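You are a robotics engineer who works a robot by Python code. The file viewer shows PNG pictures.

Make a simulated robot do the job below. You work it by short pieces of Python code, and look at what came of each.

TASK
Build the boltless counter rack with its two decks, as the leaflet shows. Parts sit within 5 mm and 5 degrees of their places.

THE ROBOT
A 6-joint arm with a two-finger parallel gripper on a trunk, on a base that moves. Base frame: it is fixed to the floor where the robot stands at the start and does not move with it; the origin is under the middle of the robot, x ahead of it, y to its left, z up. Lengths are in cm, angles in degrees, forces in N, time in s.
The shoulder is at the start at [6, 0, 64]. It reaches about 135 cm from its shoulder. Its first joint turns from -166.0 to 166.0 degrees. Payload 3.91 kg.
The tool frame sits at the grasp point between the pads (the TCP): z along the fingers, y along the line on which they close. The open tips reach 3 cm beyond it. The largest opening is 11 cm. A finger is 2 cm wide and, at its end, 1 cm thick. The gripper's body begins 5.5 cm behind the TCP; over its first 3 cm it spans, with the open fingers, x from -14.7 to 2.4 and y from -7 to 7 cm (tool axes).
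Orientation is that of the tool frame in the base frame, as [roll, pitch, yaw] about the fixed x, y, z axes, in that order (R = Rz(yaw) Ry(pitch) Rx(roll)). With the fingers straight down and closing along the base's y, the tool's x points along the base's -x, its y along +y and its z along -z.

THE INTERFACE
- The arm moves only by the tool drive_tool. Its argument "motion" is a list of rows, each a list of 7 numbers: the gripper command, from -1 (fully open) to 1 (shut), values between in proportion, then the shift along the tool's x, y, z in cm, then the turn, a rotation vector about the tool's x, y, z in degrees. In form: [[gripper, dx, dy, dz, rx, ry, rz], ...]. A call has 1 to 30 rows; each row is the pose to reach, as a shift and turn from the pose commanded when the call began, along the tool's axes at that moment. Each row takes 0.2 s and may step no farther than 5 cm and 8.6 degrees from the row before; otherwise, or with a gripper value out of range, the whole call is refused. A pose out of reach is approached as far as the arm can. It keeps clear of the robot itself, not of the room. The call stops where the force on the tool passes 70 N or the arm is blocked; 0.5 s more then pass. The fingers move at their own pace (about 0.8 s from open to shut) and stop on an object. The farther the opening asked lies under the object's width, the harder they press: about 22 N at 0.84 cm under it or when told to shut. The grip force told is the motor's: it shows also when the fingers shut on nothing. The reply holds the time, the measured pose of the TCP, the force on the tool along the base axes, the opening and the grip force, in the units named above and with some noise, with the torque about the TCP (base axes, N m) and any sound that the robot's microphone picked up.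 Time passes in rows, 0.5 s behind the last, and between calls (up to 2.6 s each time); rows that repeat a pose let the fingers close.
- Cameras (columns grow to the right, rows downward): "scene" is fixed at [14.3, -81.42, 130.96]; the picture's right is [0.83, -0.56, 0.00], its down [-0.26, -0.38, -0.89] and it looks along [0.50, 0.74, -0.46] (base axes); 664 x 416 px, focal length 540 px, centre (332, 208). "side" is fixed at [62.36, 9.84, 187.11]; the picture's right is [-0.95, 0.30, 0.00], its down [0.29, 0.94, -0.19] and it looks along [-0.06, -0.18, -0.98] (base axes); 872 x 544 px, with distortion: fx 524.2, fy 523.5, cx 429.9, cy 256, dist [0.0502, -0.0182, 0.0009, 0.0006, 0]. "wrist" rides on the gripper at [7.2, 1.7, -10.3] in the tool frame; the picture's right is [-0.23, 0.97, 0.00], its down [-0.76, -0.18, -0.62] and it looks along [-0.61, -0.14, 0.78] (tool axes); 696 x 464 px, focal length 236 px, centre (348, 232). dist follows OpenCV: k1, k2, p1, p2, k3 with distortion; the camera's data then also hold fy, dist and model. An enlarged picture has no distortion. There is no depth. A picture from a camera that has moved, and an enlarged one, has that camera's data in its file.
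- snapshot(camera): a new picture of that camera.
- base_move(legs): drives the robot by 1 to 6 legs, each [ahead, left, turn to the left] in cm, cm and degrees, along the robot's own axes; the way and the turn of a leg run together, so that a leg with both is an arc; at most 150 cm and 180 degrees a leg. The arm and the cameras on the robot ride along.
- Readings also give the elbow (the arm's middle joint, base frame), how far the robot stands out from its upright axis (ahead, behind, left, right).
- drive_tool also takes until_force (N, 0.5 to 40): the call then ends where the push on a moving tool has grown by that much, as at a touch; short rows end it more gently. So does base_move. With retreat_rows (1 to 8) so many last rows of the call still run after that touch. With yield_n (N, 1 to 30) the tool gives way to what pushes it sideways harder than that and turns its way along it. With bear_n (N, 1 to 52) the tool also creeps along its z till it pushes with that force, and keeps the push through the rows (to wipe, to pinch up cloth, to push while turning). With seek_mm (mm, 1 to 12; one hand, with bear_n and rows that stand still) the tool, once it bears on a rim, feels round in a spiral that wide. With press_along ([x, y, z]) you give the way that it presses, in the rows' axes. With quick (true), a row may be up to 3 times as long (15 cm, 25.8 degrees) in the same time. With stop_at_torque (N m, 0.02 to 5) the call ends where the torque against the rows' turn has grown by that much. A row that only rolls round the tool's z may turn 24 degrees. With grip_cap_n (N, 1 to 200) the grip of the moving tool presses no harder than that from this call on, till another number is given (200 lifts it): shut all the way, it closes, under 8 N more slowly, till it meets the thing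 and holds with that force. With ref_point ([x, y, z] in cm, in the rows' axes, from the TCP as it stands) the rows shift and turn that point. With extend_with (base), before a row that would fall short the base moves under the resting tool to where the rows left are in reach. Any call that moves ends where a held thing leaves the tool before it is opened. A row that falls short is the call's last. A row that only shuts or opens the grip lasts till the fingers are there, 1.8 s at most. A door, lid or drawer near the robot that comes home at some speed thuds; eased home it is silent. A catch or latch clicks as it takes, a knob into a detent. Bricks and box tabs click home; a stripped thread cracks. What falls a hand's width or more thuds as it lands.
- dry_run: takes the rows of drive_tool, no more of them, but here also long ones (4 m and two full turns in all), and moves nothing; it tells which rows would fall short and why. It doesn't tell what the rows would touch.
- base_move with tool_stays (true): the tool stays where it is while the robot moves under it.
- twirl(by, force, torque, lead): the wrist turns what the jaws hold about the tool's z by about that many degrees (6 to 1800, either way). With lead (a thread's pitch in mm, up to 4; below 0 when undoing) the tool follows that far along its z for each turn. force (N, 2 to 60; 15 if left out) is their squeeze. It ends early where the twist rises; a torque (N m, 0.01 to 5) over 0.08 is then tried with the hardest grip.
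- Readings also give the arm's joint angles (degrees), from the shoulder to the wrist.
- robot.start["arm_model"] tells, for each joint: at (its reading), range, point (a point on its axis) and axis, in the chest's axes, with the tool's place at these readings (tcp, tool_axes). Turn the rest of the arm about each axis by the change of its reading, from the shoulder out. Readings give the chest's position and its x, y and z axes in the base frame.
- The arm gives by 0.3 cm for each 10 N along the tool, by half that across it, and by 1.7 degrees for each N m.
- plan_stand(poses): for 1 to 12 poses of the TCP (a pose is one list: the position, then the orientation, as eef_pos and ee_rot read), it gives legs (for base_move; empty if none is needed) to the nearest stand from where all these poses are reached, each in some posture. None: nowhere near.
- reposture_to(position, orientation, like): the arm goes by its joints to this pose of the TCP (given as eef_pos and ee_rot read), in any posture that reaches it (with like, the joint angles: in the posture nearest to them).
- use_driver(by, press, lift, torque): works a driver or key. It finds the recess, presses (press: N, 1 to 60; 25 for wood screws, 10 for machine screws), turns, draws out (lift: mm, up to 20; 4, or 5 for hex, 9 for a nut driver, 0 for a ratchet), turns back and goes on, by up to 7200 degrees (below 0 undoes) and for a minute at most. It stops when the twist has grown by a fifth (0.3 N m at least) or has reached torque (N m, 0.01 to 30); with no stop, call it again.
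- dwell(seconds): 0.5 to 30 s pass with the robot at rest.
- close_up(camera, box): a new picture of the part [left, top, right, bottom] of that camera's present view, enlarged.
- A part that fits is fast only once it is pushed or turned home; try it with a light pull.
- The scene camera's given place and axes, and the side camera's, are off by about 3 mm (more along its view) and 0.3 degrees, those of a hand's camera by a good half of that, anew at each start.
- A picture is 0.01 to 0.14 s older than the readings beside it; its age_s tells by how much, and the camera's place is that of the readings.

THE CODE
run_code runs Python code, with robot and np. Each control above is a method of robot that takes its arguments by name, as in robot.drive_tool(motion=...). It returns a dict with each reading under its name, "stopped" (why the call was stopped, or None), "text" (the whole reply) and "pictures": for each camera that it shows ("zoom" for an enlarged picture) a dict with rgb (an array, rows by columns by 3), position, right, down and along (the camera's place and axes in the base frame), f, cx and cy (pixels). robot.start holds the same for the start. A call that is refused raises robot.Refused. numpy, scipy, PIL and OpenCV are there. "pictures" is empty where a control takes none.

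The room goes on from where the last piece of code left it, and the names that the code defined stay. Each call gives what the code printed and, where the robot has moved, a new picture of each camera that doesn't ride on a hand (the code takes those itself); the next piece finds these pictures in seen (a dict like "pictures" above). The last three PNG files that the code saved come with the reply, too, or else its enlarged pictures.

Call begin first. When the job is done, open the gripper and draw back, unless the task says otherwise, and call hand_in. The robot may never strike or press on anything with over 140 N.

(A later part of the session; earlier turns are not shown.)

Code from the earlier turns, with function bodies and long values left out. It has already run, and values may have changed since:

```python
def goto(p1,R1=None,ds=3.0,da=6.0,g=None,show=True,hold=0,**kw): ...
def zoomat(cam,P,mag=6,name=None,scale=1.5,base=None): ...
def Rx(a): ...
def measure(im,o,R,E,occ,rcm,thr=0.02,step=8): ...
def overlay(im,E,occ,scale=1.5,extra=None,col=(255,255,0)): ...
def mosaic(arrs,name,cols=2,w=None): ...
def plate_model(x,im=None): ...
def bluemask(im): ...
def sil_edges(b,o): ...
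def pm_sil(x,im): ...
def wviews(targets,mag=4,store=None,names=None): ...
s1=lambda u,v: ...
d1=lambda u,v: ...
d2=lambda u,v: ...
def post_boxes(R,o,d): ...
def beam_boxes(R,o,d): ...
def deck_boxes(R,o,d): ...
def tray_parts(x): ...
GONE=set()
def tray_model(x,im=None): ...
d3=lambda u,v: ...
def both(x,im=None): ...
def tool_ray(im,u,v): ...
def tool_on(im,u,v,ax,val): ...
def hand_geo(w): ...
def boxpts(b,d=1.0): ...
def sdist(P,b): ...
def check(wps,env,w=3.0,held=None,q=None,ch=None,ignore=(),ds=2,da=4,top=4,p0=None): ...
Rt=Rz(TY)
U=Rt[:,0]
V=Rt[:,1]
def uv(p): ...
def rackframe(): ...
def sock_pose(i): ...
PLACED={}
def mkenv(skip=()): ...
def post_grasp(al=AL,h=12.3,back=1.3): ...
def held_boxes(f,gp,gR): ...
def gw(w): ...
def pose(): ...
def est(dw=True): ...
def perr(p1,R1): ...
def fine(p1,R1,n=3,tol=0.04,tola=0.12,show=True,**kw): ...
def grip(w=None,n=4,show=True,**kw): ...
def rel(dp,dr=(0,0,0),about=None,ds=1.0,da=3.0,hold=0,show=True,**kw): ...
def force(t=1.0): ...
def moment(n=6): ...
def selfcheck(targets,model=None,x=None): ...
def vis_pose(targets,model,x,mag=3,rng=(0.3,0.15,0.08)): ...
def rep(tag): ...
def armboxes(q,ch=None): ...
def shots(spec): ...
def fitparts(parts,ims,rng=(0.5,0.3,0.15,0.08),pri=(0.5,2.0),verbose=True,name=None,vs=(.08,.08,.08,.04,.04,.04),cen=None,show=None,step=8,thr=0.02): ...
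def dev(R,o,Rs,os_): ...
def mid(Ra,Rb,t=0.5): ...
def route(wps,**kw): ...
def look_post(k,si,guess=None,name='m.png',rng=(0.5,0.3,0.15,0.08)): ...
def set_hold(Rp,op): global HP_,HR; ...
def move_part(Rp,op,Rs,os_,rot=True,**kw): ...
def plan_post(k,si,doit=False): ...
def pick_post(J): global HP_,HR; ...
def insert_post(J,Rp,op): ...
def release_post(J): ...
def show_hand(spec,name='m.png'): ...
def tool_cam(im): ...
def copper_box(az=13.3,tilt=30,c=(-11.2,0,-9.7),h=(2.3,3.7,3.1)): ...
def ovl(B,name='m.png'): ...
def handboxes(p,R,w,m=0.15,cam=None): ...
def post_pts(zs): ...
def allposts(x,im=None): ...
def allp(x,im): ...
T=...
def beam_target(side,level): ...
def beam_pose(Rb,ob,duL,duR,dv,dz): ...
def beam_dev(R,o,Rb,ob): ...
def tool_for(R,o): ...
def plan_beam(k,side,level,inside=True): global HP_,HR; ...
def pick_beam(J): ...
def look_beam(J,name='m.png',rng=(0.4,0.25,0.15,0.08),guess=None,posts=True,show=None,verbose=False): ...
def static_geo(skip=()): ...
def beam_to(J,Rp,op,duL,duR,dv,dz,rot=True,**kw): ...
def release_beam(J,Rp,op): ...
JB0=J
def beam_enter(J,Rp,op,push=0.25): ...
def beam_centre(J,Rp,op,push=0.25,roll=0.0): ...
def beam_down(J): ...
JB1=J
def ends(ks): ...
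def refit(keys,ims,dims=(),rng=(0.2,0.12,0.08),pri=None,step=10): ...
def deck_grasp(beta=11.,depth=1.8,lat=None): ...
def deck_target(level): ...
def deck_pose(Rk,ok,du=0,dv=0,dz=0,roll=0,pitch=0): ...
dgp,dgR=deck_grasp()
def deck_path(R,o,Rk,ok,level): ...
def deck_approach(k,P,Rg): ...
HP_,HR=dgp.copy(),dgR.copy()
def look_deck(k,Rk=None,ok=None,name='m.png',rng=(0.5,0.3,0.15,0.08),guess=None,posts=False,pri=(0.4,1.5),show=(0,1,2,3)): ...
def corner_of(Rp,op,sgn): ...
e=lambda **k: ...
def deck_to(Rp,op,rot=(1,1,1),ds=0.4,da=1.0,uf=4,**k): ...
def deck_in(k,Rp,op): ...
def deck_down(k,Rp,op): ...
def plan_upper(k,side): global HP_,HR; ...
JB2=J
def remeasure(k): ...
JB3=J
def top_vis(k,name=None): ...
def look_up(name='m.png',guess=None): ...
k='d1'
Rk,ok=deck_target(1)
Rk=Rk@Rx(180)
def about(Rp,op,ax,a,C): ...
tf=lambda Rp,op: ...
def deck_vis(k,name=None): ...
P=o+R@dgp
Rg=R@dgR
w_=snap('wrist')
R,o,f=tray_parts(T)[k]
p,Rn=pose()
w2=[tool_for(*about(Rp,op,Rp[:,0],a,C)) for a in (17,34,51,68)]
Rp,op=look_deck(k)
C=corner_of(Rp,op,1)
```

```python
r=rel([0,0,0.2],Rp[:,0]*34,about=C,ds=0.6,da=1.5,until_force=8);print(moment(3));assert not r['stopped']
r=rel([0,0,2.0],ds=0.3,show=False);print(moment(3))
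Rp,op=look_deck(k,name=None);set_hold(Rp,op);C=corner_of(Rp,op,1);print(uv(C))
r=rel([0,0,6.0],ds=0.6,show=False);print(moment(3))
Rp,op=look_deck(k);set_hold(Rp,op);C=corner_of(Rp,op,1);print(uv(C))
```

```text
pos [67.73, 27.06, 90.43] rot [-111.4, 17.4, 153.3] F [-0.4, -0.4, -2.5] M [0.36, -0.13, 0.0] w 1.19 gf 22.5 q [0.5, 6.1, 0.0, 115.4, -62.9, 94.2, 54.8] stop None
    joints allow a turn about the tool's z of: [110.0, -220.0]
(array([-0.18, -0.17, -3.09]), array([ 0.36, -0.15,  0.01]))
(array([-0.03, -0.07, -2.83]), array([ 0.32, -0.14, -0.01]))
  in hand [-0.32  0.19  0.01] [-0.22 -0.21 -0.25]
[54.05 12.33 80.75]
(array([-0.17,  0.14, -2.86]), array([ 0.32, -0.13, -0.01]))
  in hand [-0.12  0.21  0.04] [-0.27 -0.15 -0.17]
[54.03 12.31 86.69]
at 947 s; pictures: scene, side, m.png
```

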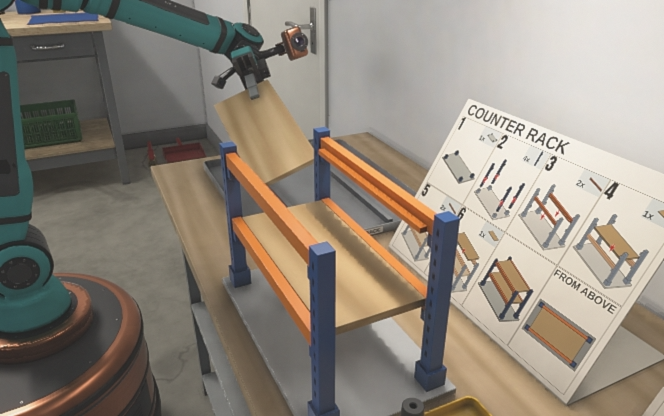

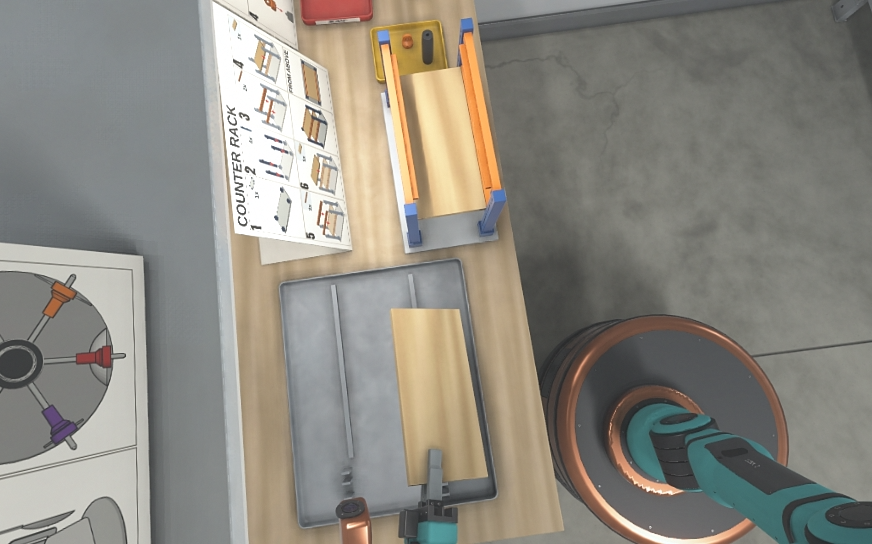

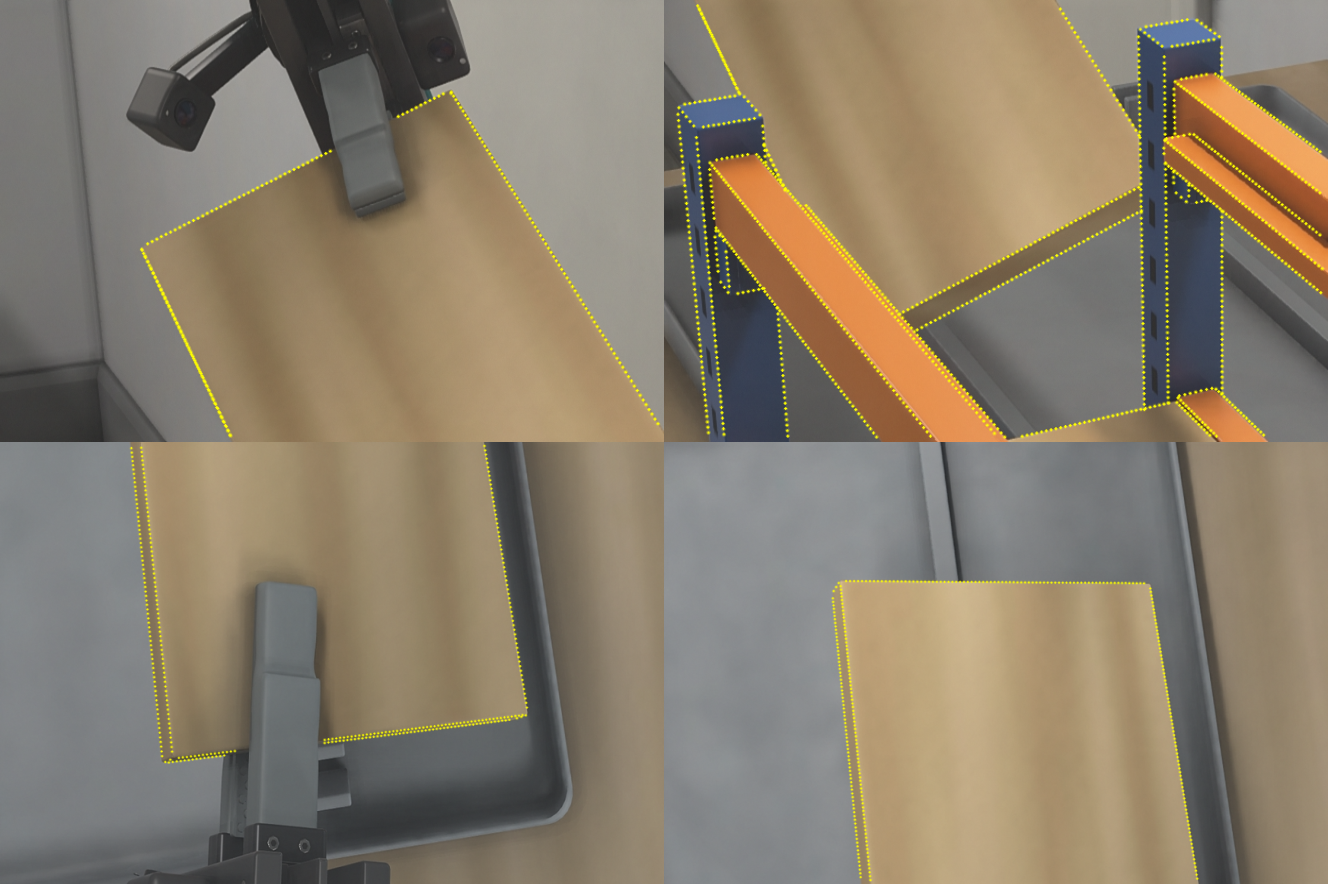

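```python
Rc_,oc_=e(dz=9.5,roll=-5)
wpsC=[tool_for(Rc_,Rt@np.array([58,20.5,103.])),tool_for(Rc_,Rt@np.array([57,19,oc_[2]])),tool_for(Rc_,oc_)]
qC,pC=check(wpsC,mkenv(skip=('d1',)),w=1.2,held=held_boxes(deck_boxes,HP_,HR),top=5)
print('hand only')
x=check([tool_for(*e(dz=4,roll=-5)),tool_for(*e(dz=1,roll=-5)),tool_for(*e())],mkenv(skip=('d1',)),w=3.0,q=qC,p0=pC,top=6)
pe,Re=tool_for(*e())
x=check([(pe-Re[:,2]*7.5,Re),(pe-Re[:,2]*7.5+V*8+[0,0,3],Re)],mkenv(skip=('d1',)),w=3.0,q=x[0],p0=x[1],top=6)
```

```text
[ 65.1  23.3 103.2] q [  3   2 114 -82 104  32] mg 11 st 3.3 [(8.86, 'rimN', 'held'), (9.1, 'p0.0', 'held'), (10.55, 'trayfloor', 'held'), (10.68, 'p2.0', 'held'), (10.75, 'table', 'held')]
  [ 63.8  21.9 111.4] q [  4  -2 109 -85 103  23] mg 11 st 1.8 [(8.84, 'p0.0', 'held'), (10.16, 'p2.0', 'held'), (11.06, 'b2.0', 'held'), (11.46, 'p0.1', 'held'), (11.55, 'b2.3', 'held')]
  [ 53.5 -16.3 111.4] q [ 42   4 102 -96  67  23] mg 14 st 2.0 [(2.87, 'p0.0', 'body'), (4.74, 'b2.0', 'body'), (6.4, 'p0.1', 'body'), (6.43, 'b2.3', 'body'), (6.52, 'b2.1', 'body')]
hand only
  [ 53.5 -16.3 105.9] q [ 42   6 106 -99  67  29] mg 41 st 2.0 [(0.71, 'p0.0', 'body'), (2.36, 'b2.0', 'fin1'), (2.46, 'b2.1', 'fin1'), (2.73, 'p0.1', 'body'), (2.86, 'b2.3', 'body'), (6.64, 'p2.0', 'cam')]
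  [ 53.5 -16.3 102.9] q [  42    7  108 -100   68   32] mg 39 st 1.7 [(0.71, 'p0.0', 'body'), (1.63, 'b2.1', 'fin1'), (2.25, 'p0.1', 'fin1'), (2.27, 'b2.0', 'fin1'), (2.58, 'b2.3', 'fin1'), (6.43, 'b0.0', 'body')]
  [ 53.5 -16.3 101.7] q [  42    7  109 -101   69   29] mg 38 st 1.4 [(0.71, 'p0.0', 'body'), (1.78, 'b2.1', 'fin1'), (2.37, 'p0.1', 'fin1'), (2.46, 'b2.0', 'fin1'), (2.71, 'b2.3', 'fin1'), (5.09, 'b0.0', 'body')]
  [ 55.9  -9.2 101.7] q [ 36   5 112 -98  75  29] mg 35 st 1.7 [(1.87, 'p0.0', 'fin1'), (1.89, 'b2.1', 'fin1'), (2.5, 'p0.1', 'fin1'), (2.54, 'b2.0', 'fin1'), (2.84, 'b2.3', 'fin1'), (6.25, 'b0.0', 'body')]
  [ 57.2  -1.3 104.7] q [ 29   1 114 -94  81  25] mg 33 st 1.5 [(2.59, 'p0.0', 'tip1'), (4.32, 'p0.1', 'tip1'), (4.42, 'b2.0', 'tip1'), (4.58, 'b2.3', 'tip1'), (5.29, 'b2.1', 'tip1'), (8.91, 'd0.0', 'tip1')]
at 947 s; pictures: none, as the robot has not moved
```

```python
r=route(wpsC[:2],ds=1.2,da=2.5)
r=goto(*wpsC[2],ds=1.2,da=2.5,until_force=6);print(moment(3))
Rp,op=look_deck(k,*e(roll=-5),posts=True);set_hold(Rp,op)
```

```text
pos [63.82, 22.03, 111.69] rot [-90.9, 5.1, 161.0] F [0.2, -0.2, -3.0] M [0.34, -0.16, -0.03] w 1.19 gf 21.5 q [4.3, -1.8, 0.0, 108.5, -85.0, 103.1, 22.6] stop None
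    joints allow a turn about the tool's z of: [130.0, -180.0]
pos [53.47, -16.36, 111.4] rot [-90.6, 5.1, 161.1] F [-0.4, -0.1, -2.9] M [0.35, -0.14, -0.01] w 1.19 gf 22.3 q [42.5, 4.3, 0.0, 102.0, -96.5, 66.5, 22.8] stop None
    joints allow a turn about the tool's z of: [150.0, -190.0]
(array([-0.  ,  0.12, -2.92]), array([ 0.36, -0.13,  0.  ]))
  deck dev [ 0.22 -0.06  9.61] [-0.09 -0.07  0.15] sd [0.01 0.01 0.01 0.02 0.06 0.03] [176, 465, 794, 581, 637, 421]
  in hand [-0.08  0.11  0.15] [-0.01 -0.22 -0.25]
  tops [('p0', array([-0.02, -0.01])), ('p1', array([-0.04, -0.03])), ('p2', array([ 0.02, -0.02])), ('p3', array([-0.01, -0.01]))]
at 971 s; pictures: scene, side, m.png
```

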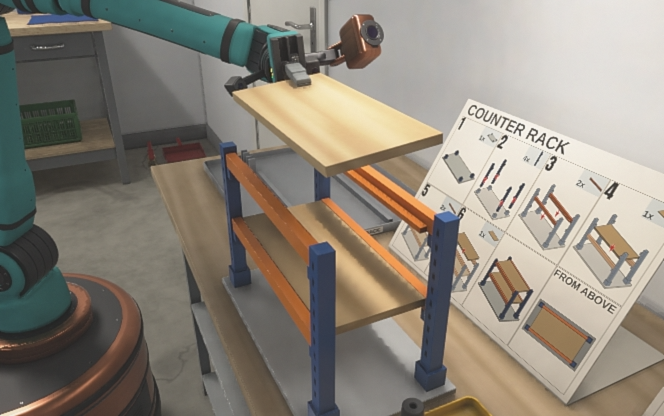

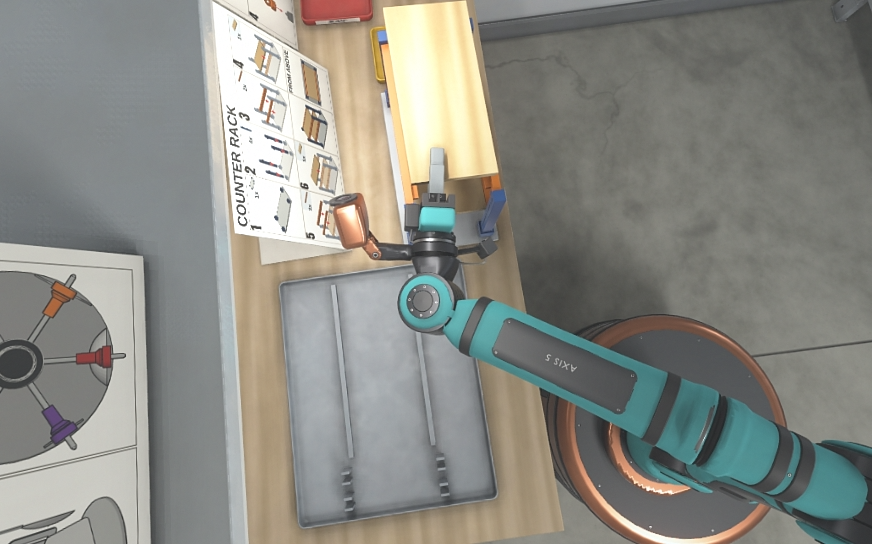

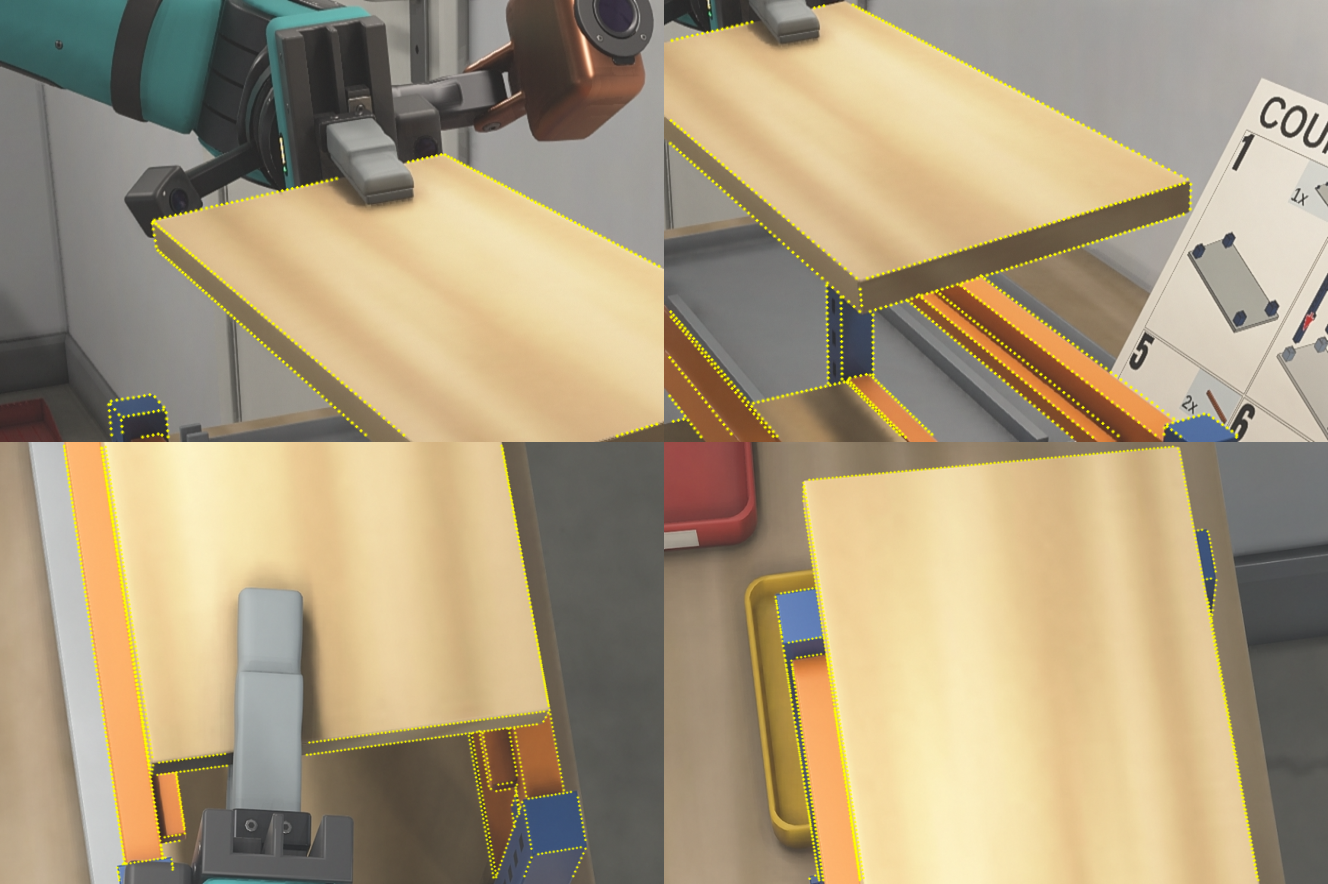

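```python
r=deck_to(Rp,op,rot=(1,1,1),du=0.15,dz=5.0,roll=-5,ds=0.4,uf=3);assert not r['stopped']
Rp,op=look_deck(k,*e(roll=-5),posts=True,name=None,rng=(0.3,0.15,0.08));set_hold(Rp,op)
r=deck_to(Rp,op,rot=(1,0,1),du=0.15,dz=3.1,roll=-5,ds=0.25,uf=3);assert not r['stopped']
Rp,op=look_deck(k,*e(roll=-5),posts=True,rng=(0.3,0.15,0.08));set_hold(Rp,op);print(moment(2))
pt=PLACED['p0'][1]+PLACED['p0'][0]@[0,0,23.5];print(pt)
z1=zoomat('side',pt,8,'a.png')
```

```text
deck dev [0.24 0.18 4.85] [ 0.6  -0.13  0.13] sd [0.01 0.01 0.01 0.03 0.06 0.04] [271, 517, 633, 456, 806, 539]
  in hand [-0.07  0.1   0.16] [-0.09 -0.13 -0.29]
  tops [('p0', array([-0.02,  0.01])), ('p1', array([-0.03, -0.03])), ('p2', array([ 0.02, -0.02])), ('p3', array([ 0.01, -0.01]))]
  deck dev [ 0.15 -0.07  3.2 ] [-0.26 -0.34 -0.31] sd [0.01 0.01 0.01 0.03 0.06 0.04] [317, 555, 658, 543, 805, 533]
  in hand [-0.03  0.08  0.23] [ 0.06 -0.1  -0.24]
  tops [('p0', array([-0.02,  0.  ])), ('p1', array([-0.02, -0.02])), ('p2', array([ 0.02, -0.02])), ('p3', array([ 0.03, -0.01]))]
(array([ 0.19,  0.02, -2.9 ]), array([ 0.34, -0.13, -0.02]))
[ 58.7  -13.84 102.58]
at 979 s; pictures: scene, side, m.png, a.png
```

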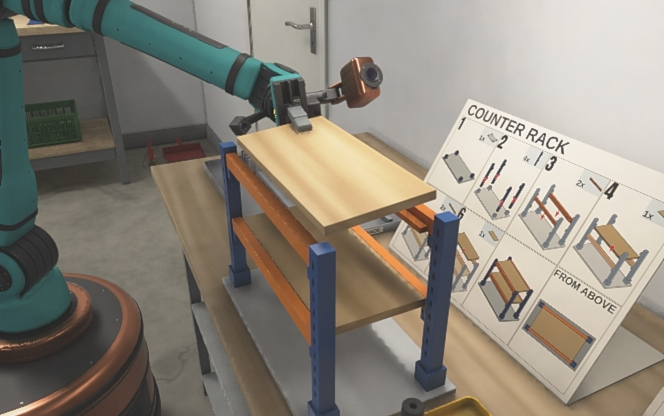

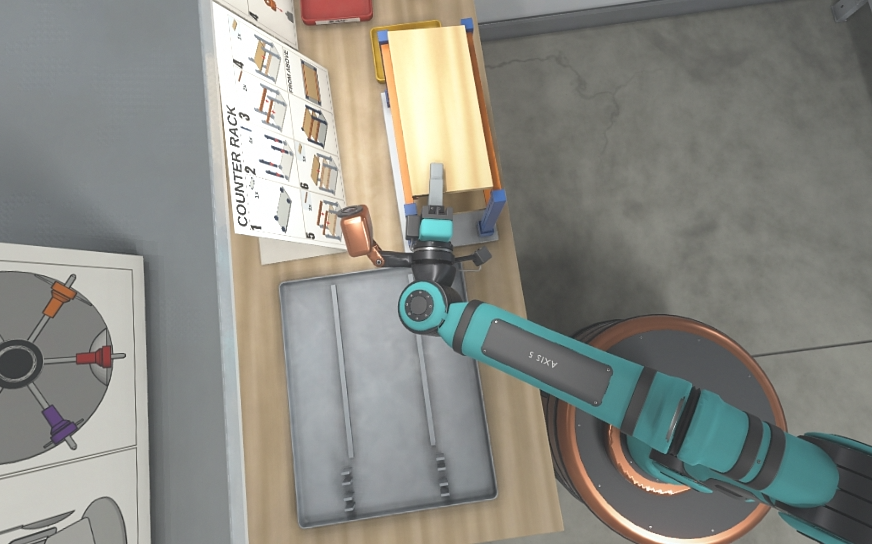

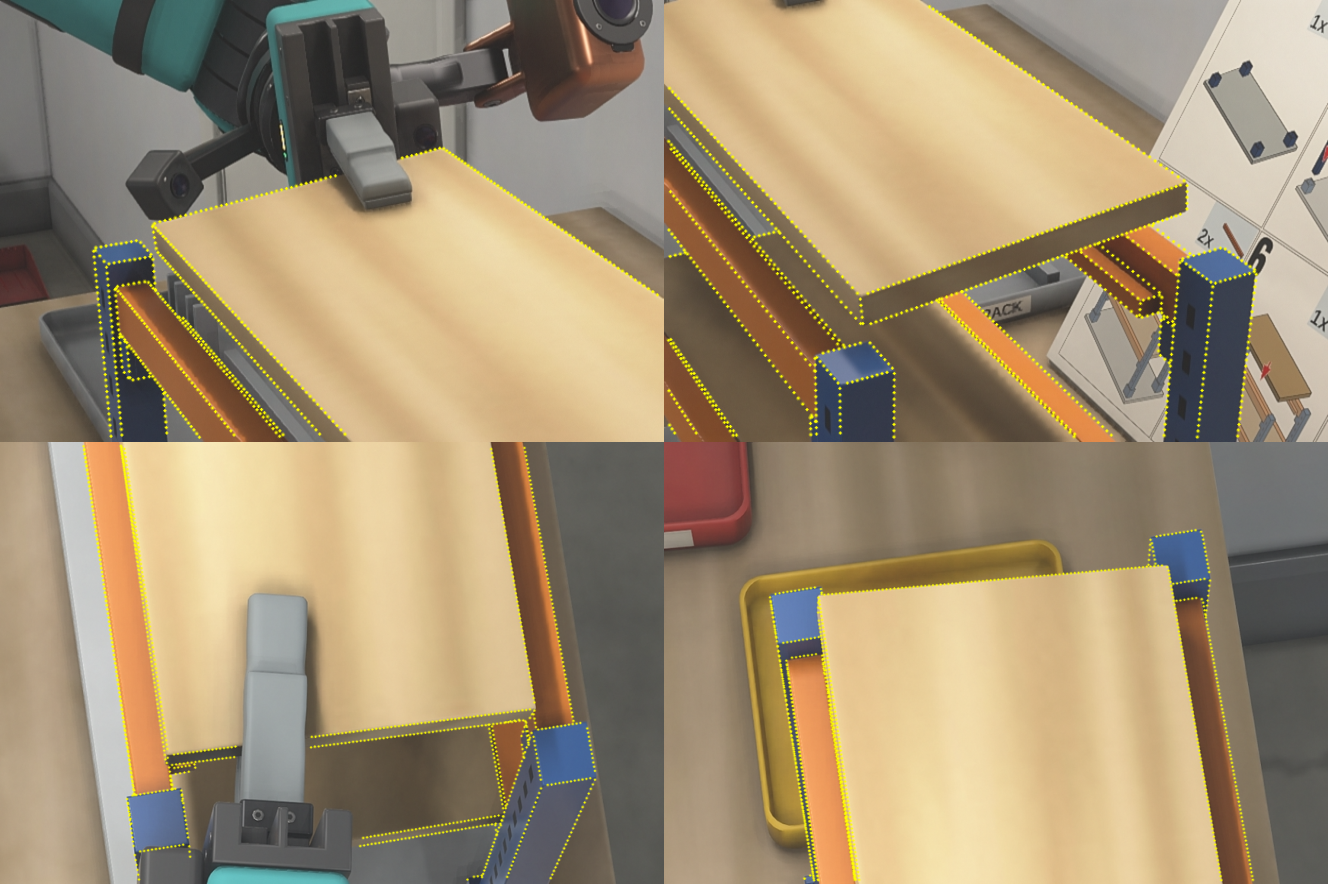

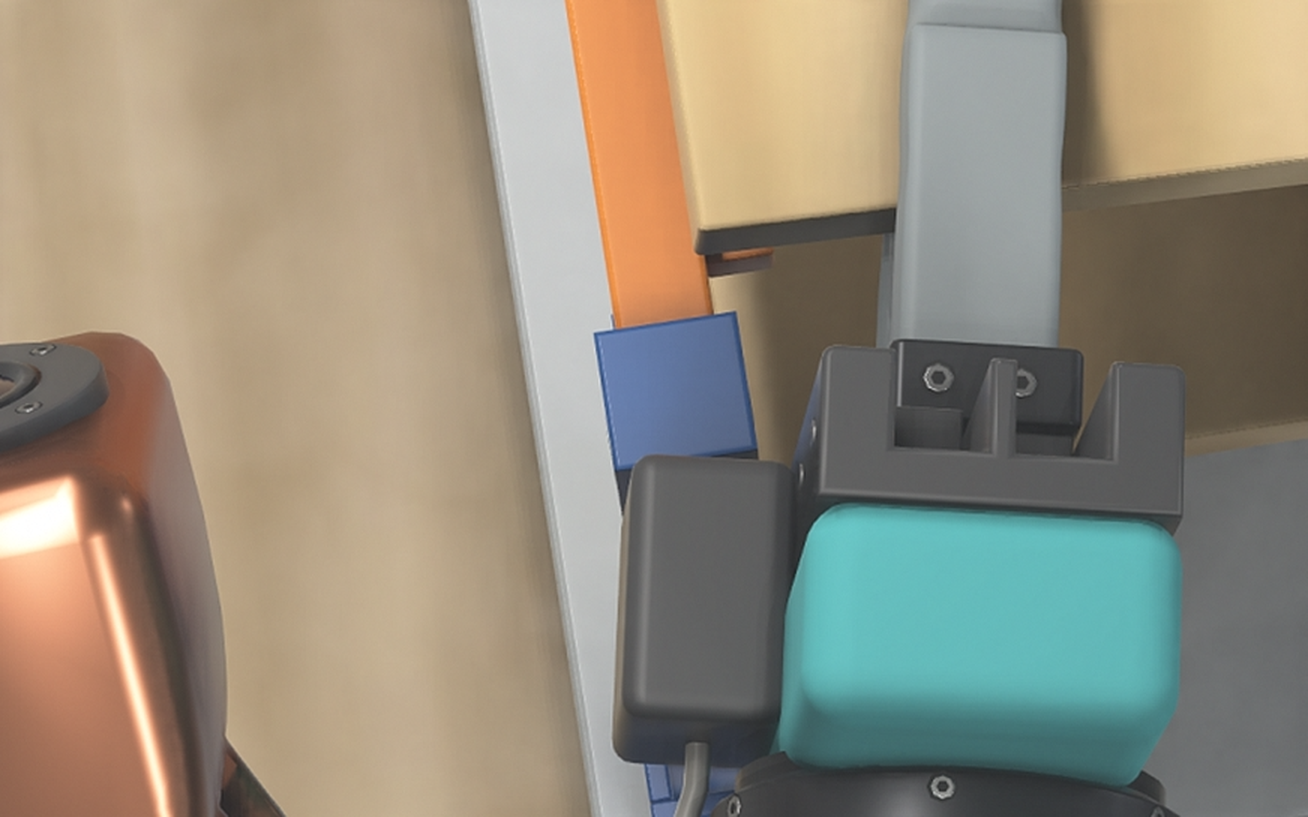

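```python
r=deck_to(Rp,op,rot=(0.5,0,0.7),du=0.15,dz=2.2,roll=-5,ds=0.2,uf=3);assert not r['stopped']
Rp,op=look_deck(k,*e(roll=-5),posts=True,name=None,rng=(0.3,0.15,0.08));set_hold(Rp,op);print(force())
Rp,op=deck_in(k,Rp,op)
```

```text
deck dev [ 0.15 -0.03  2.2 ] [-0.04 -0.25  0.2 ] sd [0.01 0.01 0.01 0.03 0.06 0.04] [335, 542, 737, 563, 723, 500]
  in hand [-0.05  0.1   0.1 ] [-0.   -0.2  -0.12]
  tops [('p0', array([-0.03,  0.01])), ('p1', array([-0.03, -0.03])), ('p2', array([ 0.02, -0.02])), ('p3', array([ 0.02, -0.01]))]
[-0.03  0.29 -2.84]
  deck dev [0.22 0.07 0.95] [-0.05 -0.15  0.18] sd [0.01 0.01 0.01 0.03 0.07 0.04] [317, 500, 669, 619, 618, 541]
  in hand [-0.03  0.09  0.1 ] [-0.12 -0.2  -0.21]
  tops [('p0', array([-0.02,  0.01])), ('p1', array([-0.03, -0.02])), ('p2', array([ 0.02, -0.01])), ('p3', array([ 0.02, -0.01]))]
[-0.08  0.02 -2.75]
  deck dev [-0.09 -0.04  1.01] [-0.05 -0.18  0.17] sd [0.01 0.01 0.01 0.03 0.07 0.04] [292, 505, 681, 621, 600, 530]
  in hand [-0.12  0.08  0.14] [-0.02 -0.21 -0.3 ]
  tops [('p0', array([-0.07,  0.  ])), ('p1', array([-0.04, -0.02])), ('p2', array([-0.05, -0.03])), ('p3', array([ 0.  , -0.02]))]
[ 0.59  0.24 -2.94]
  deck dev [-0.   -0.03  0.42] [-0.17 -0.19 -0.03] sd [0.01 0.01 0.01 0.03 0.07 0.04] [375, 562, 777, 717, 684, 674]
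  in hand [-0.    0.1   0.24] [-0.15 -0.22 -0.21]
  tops [('p0', array([-0.  ,  0.01])), ('p1', array([ 0.01, -0.01])), ('p2', array([ 0.01, -0.01])), ('p3', array([-0.02, -0.01]))]
(array([ 0.  , -0.18, -2.76]), array([ 0.38, -0.13,  0.01]))
at 994 s; pictures: scene, side, m.png
```

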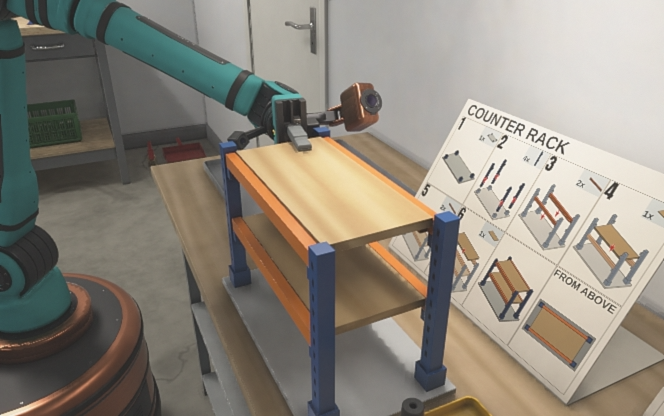

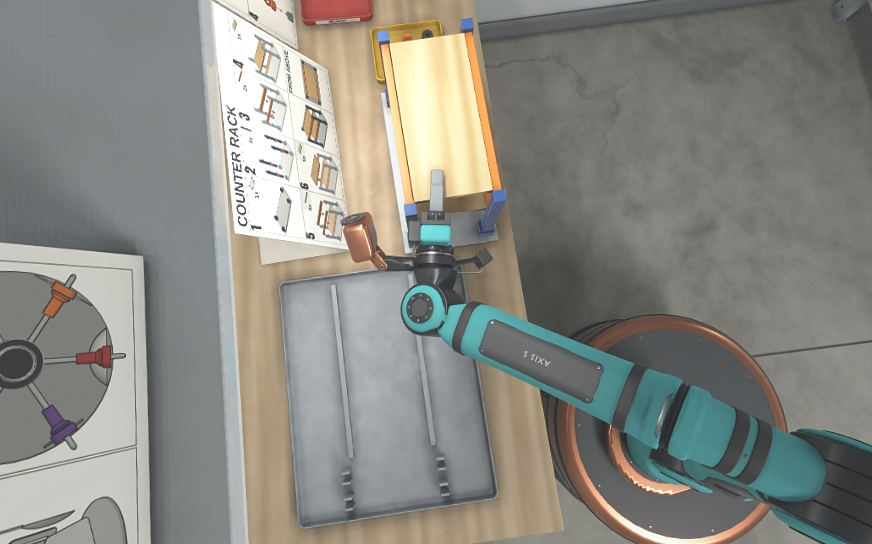

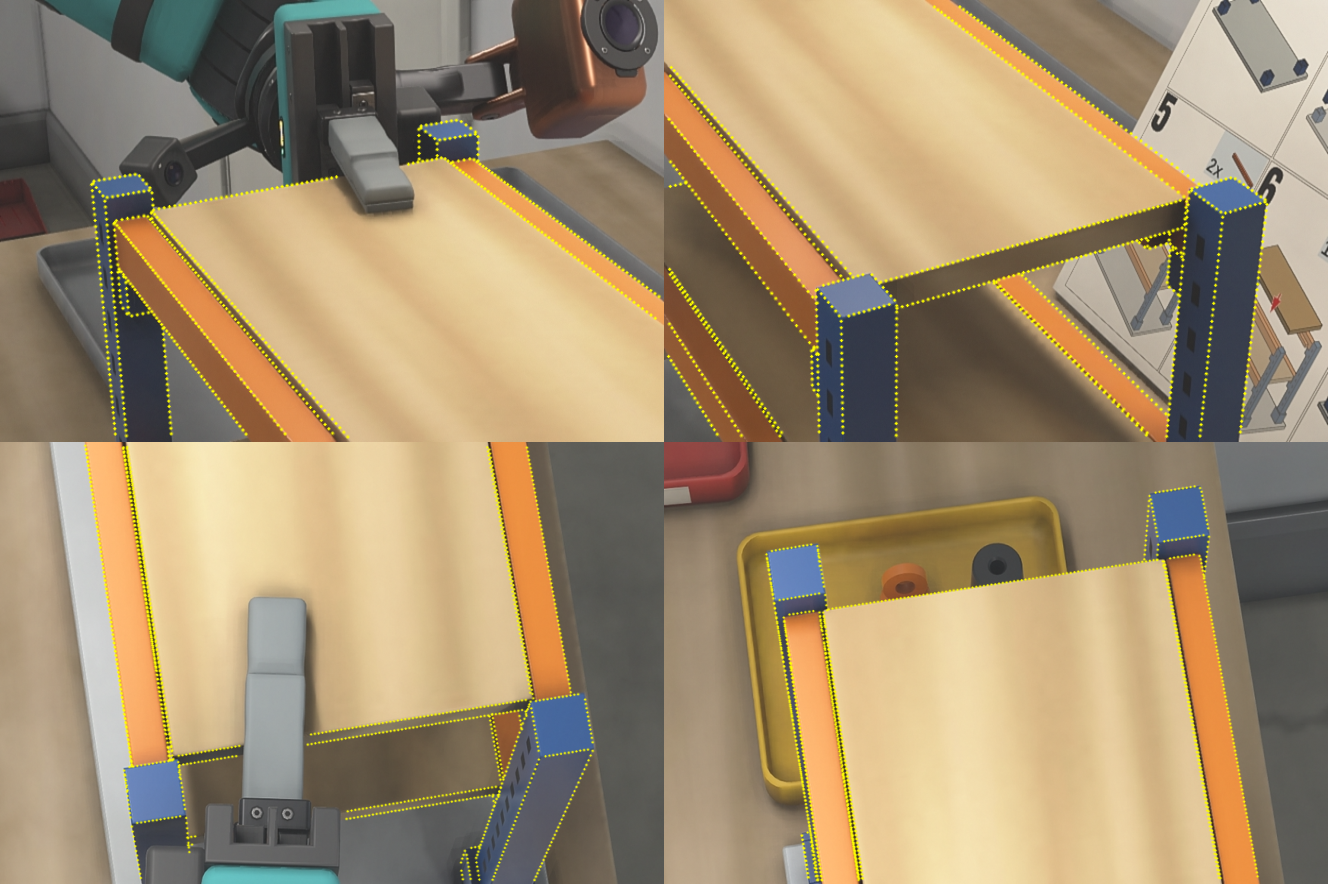

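```python
deck_down(k,Rp,op)
```

```text
(array([-0.04,  0.49,  2.84]), array([ 0.42,  0.02, -0.02]))
  deck dev [-0.04 -0.01  0.07] [-0.04  0.05 -0.  ] sd [0.01 0.01 0.01 0.03 0.08 0.04] [426, 589, 776, 706, 619, 558]
  in hand [-0.13  0.12  0.18] [-0.18 -0.17 -0.21]
pos [53.37, -16.23, 101.59] rot [-89.9, 0.0, 161.0] F [0.2, 0.6, 0.3] M [-0.03, -0.02, -0.02] w 2.99 gf 0.2 q [42.5, 7.0, 0.0, 109.7, -101.5, 68.7, 29.1] stop None
    mean force: [0.25, 0.16, -0.19] | joints allow a turn about the tool's z of: [140.0, -200.0]
[ 0.1  -0.05 -0.03]
  deck dev [-0.04  0.01  0.04] [0.05 0.08 0.02] sd [0.01 0.01 0.01 0.03 0.07 0.04] [434, 610, 834, 713, 650, 527]
  in hand [7.27 1.55 0.27] [-0.06 -0.16 -0.1 ]
  tops [('p0', array([-0.  ,  0.01])), ('p1', array([-0.02, -0.03])), ('p2', array([ 0.  , -0.02])), ('p3', array([-0.01, -0.01]))]
at 1007 s; pictures: scene, side, m.png
```

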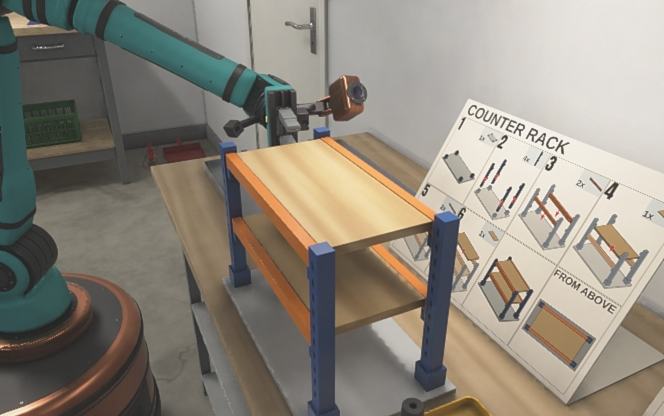

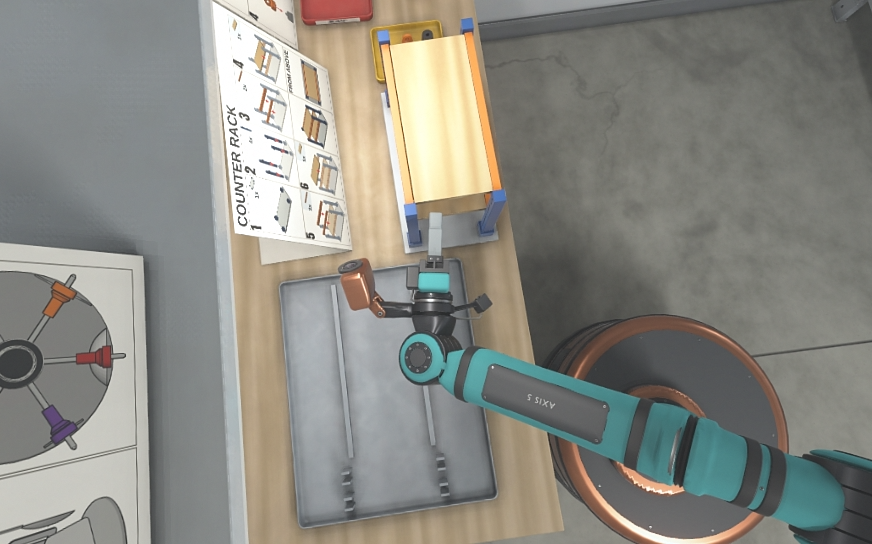

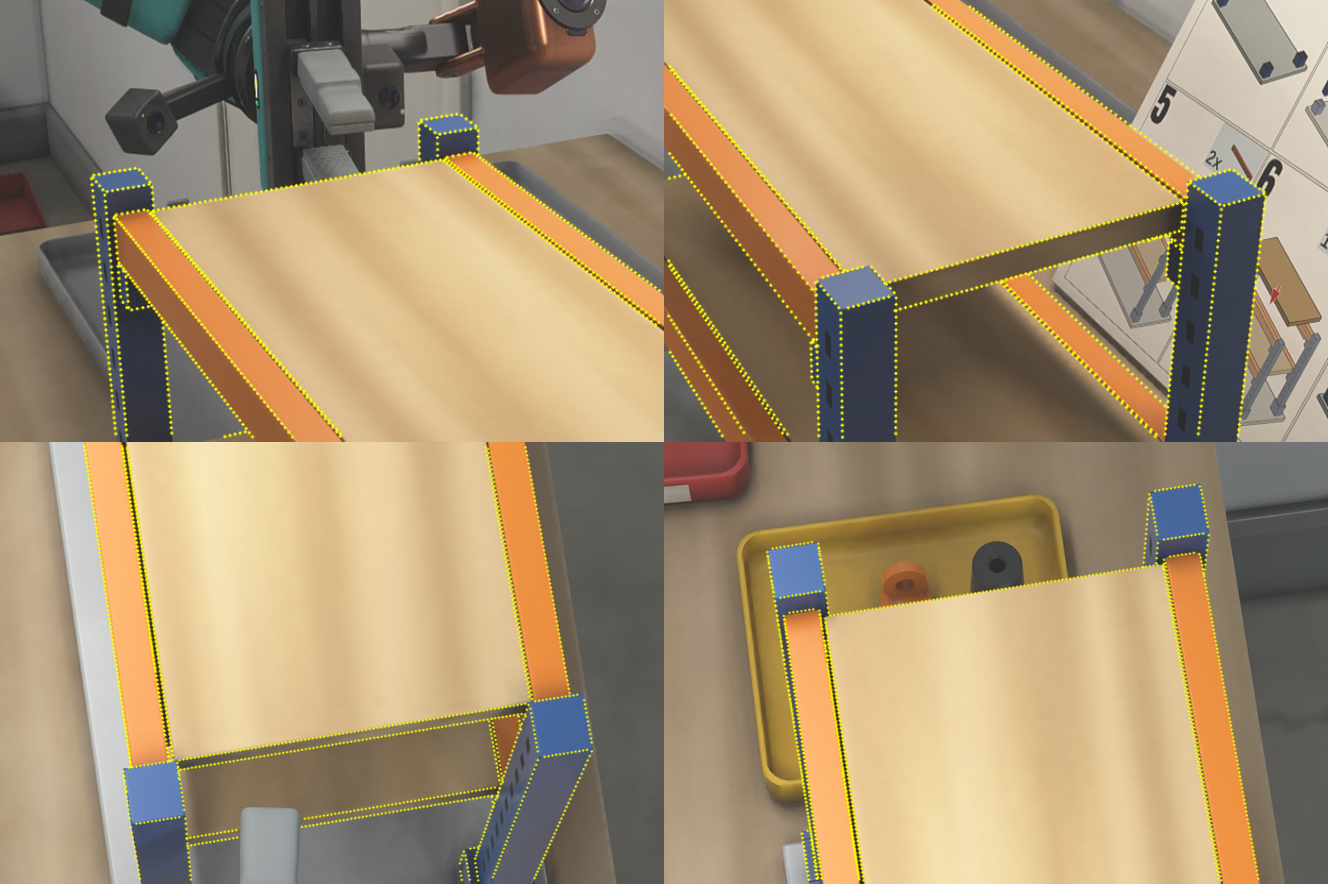

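```python
p,Rn=pose()
wp=[(p+V*12,Rn),(p+V*20+[0,0,3],Rn)]
x=check(wp,mkenv(),w=3.0)
r=goto(*wp[0],ds=1.0,until_force=4);assert not r['stopped']
r=goto(*wp[1],ds=1.0,until_force=4);grip(11,5)
Rr,oc=rackframe();c=np.array([oc[0],oc[1],92.])
Vr=Rr[:,1]
ims=shots([('scene',c+Vr*12+[0,0,6],4),('scene',c-Vr*12+[0,0,6],3.2),('scene',c+Vr*12-[0,0,6],4),('scene',c-Vr*12-[0,0,6],3.2),('side',c+Vr*13+[0,0,3],6),('side',c-Vr*12+[0,0,8],6),('wrist',c+Vr*15+[0,0,6],2.5),('wrist',c+Vr*15-[0,0,6],2.5)])
names=['p0','p1','p2','p3','b0','b1','b2','b3','d0','d1']
parts={q:PLACED[q] for q in names}
out=fitparts(parts,ims,rng=(0.3,0.15,0.08),pri={q:(0.2,1.0) for q in names},name='m.png',show=[0,1,4,6],verbose=False)
ref={'b0':(JB0['Rb'],JB0['ob']),'b1':(JB1['Rb'],JB1['ob']),'b2':(JB2['Rb'],JB2['ob']),'b3':(JB3['Rb'],JB3['ob'])}
ref['d0']=(deck_target(0)[0]@Rx(180),deck_target(0)[1]);ref['d1']=(Rk,ok)
for q in names:
    Rq,oq,_=out[q]
    if q in ref: print(q,*dev(Rq,oq,*ref[q]))
    else:
        ss=[sock_pose(i) for i in range(4)];s=min(ss,key=lambda s:np.linalg.norm(s[1]-oq))
        print(q,Rr.T@(oq-s[1]),'tilt',np.degrees(np.arccos(Rq[2,2])).round(2))
zoomat('scene',Rt@[81,-17,90],3.2,'a.png')
zoomat('scene',c,1.5,'b.png',scale=2)
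```

```text
[ 57.7   2.7 101.5] q [ 25   1 117 -93  85  28] mg 30 st 1.7 [(2.78, 'p0.0', 'tip1'), (4.2, 'd1.0', 'tip-1'), (4.5, 'p0.1', 'tip1'), (4.62, 'b2.0', 'tip1')]
  [ 59.   10.6 104.5] q [ 17  -2 117 -89  92  25] mg 23 st 1.7 [(11.71, 'combs', 'arm51'), (13.86, 'p0.0', 'tip1'), (15.15, 'rimN', 'arm51'), (15.74, 'trayfloor', 'arm51')]
pos [57.54, 2.74, 101.3] rot [-89.9, 0.0, 161.0] F [-0.1, 1.2, 0.6] M [-0.01, -0.02, 0.04] w 2.99 gf 0.1 q [25.1, 0.5, 0.0, 117.6, -93.3, 84.2, 28.5] stop None
    joints allow a turn about the tool's z of: [140.0, -200.0]
pos [59.36, 10.55, 104.53] rot [-89.8, 0.0, 160.9] F [0.1, -0.3, -0.4] M [-0.01, 0.02, 0.02] w 2.99 gf 0.1 q [16.8, -2.0, 0.0, 116.7, -89.4, 91.6, 24.9] stop None
    joints allow a turn about the tool's z of: [140.0, -190.0]
pos [59.34, 10.57, 104.48] rot [-89.8, 0.0, 160.9] F [0.5, -0.2, 0.6] M [0.03, 0.01, -0.01] w 11.01 gf 0.2 q [16.8, -2.0, 0.0, 116.8, -89.4, 91.6, 25.0] stop None
    mean force: [-0.17, 0.05, 0.23] | joints allow a turn about the tool's z of: [140.0, -190.0]
p0 [ 0.04 -0.13 -0.3 ] tilt 0.21
p1 [-0.02 -0.05 -0.3 ] tilt 0.06
p2 [-0.01  0.03 -0.29] tilt 0.23
p3 [ 0.01  0.01 -0.27] tilt 0.02
b0 [-0.12 -0.02  0.07] [-0.15 -0.64 -0.16]
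b1 [ 0.01 -0.03  0.  ] [ 0.07 -0.6   0.08]
b2 [ 0.   -0.03 -0.04] [ 0.05 -0.22  0.07]
b3 [-0.    0.01 -0.01] [-0.07  0.07 -0.  ]
d0 [-0.08 -0.01  0.03] [-0.06 -0.21  0.25]
d1 [-0.05  0.    0.03] [-0.01 -0.15  0.02]
at 1019 s; pictures: scene, side, m.png, a.png, b.png
```

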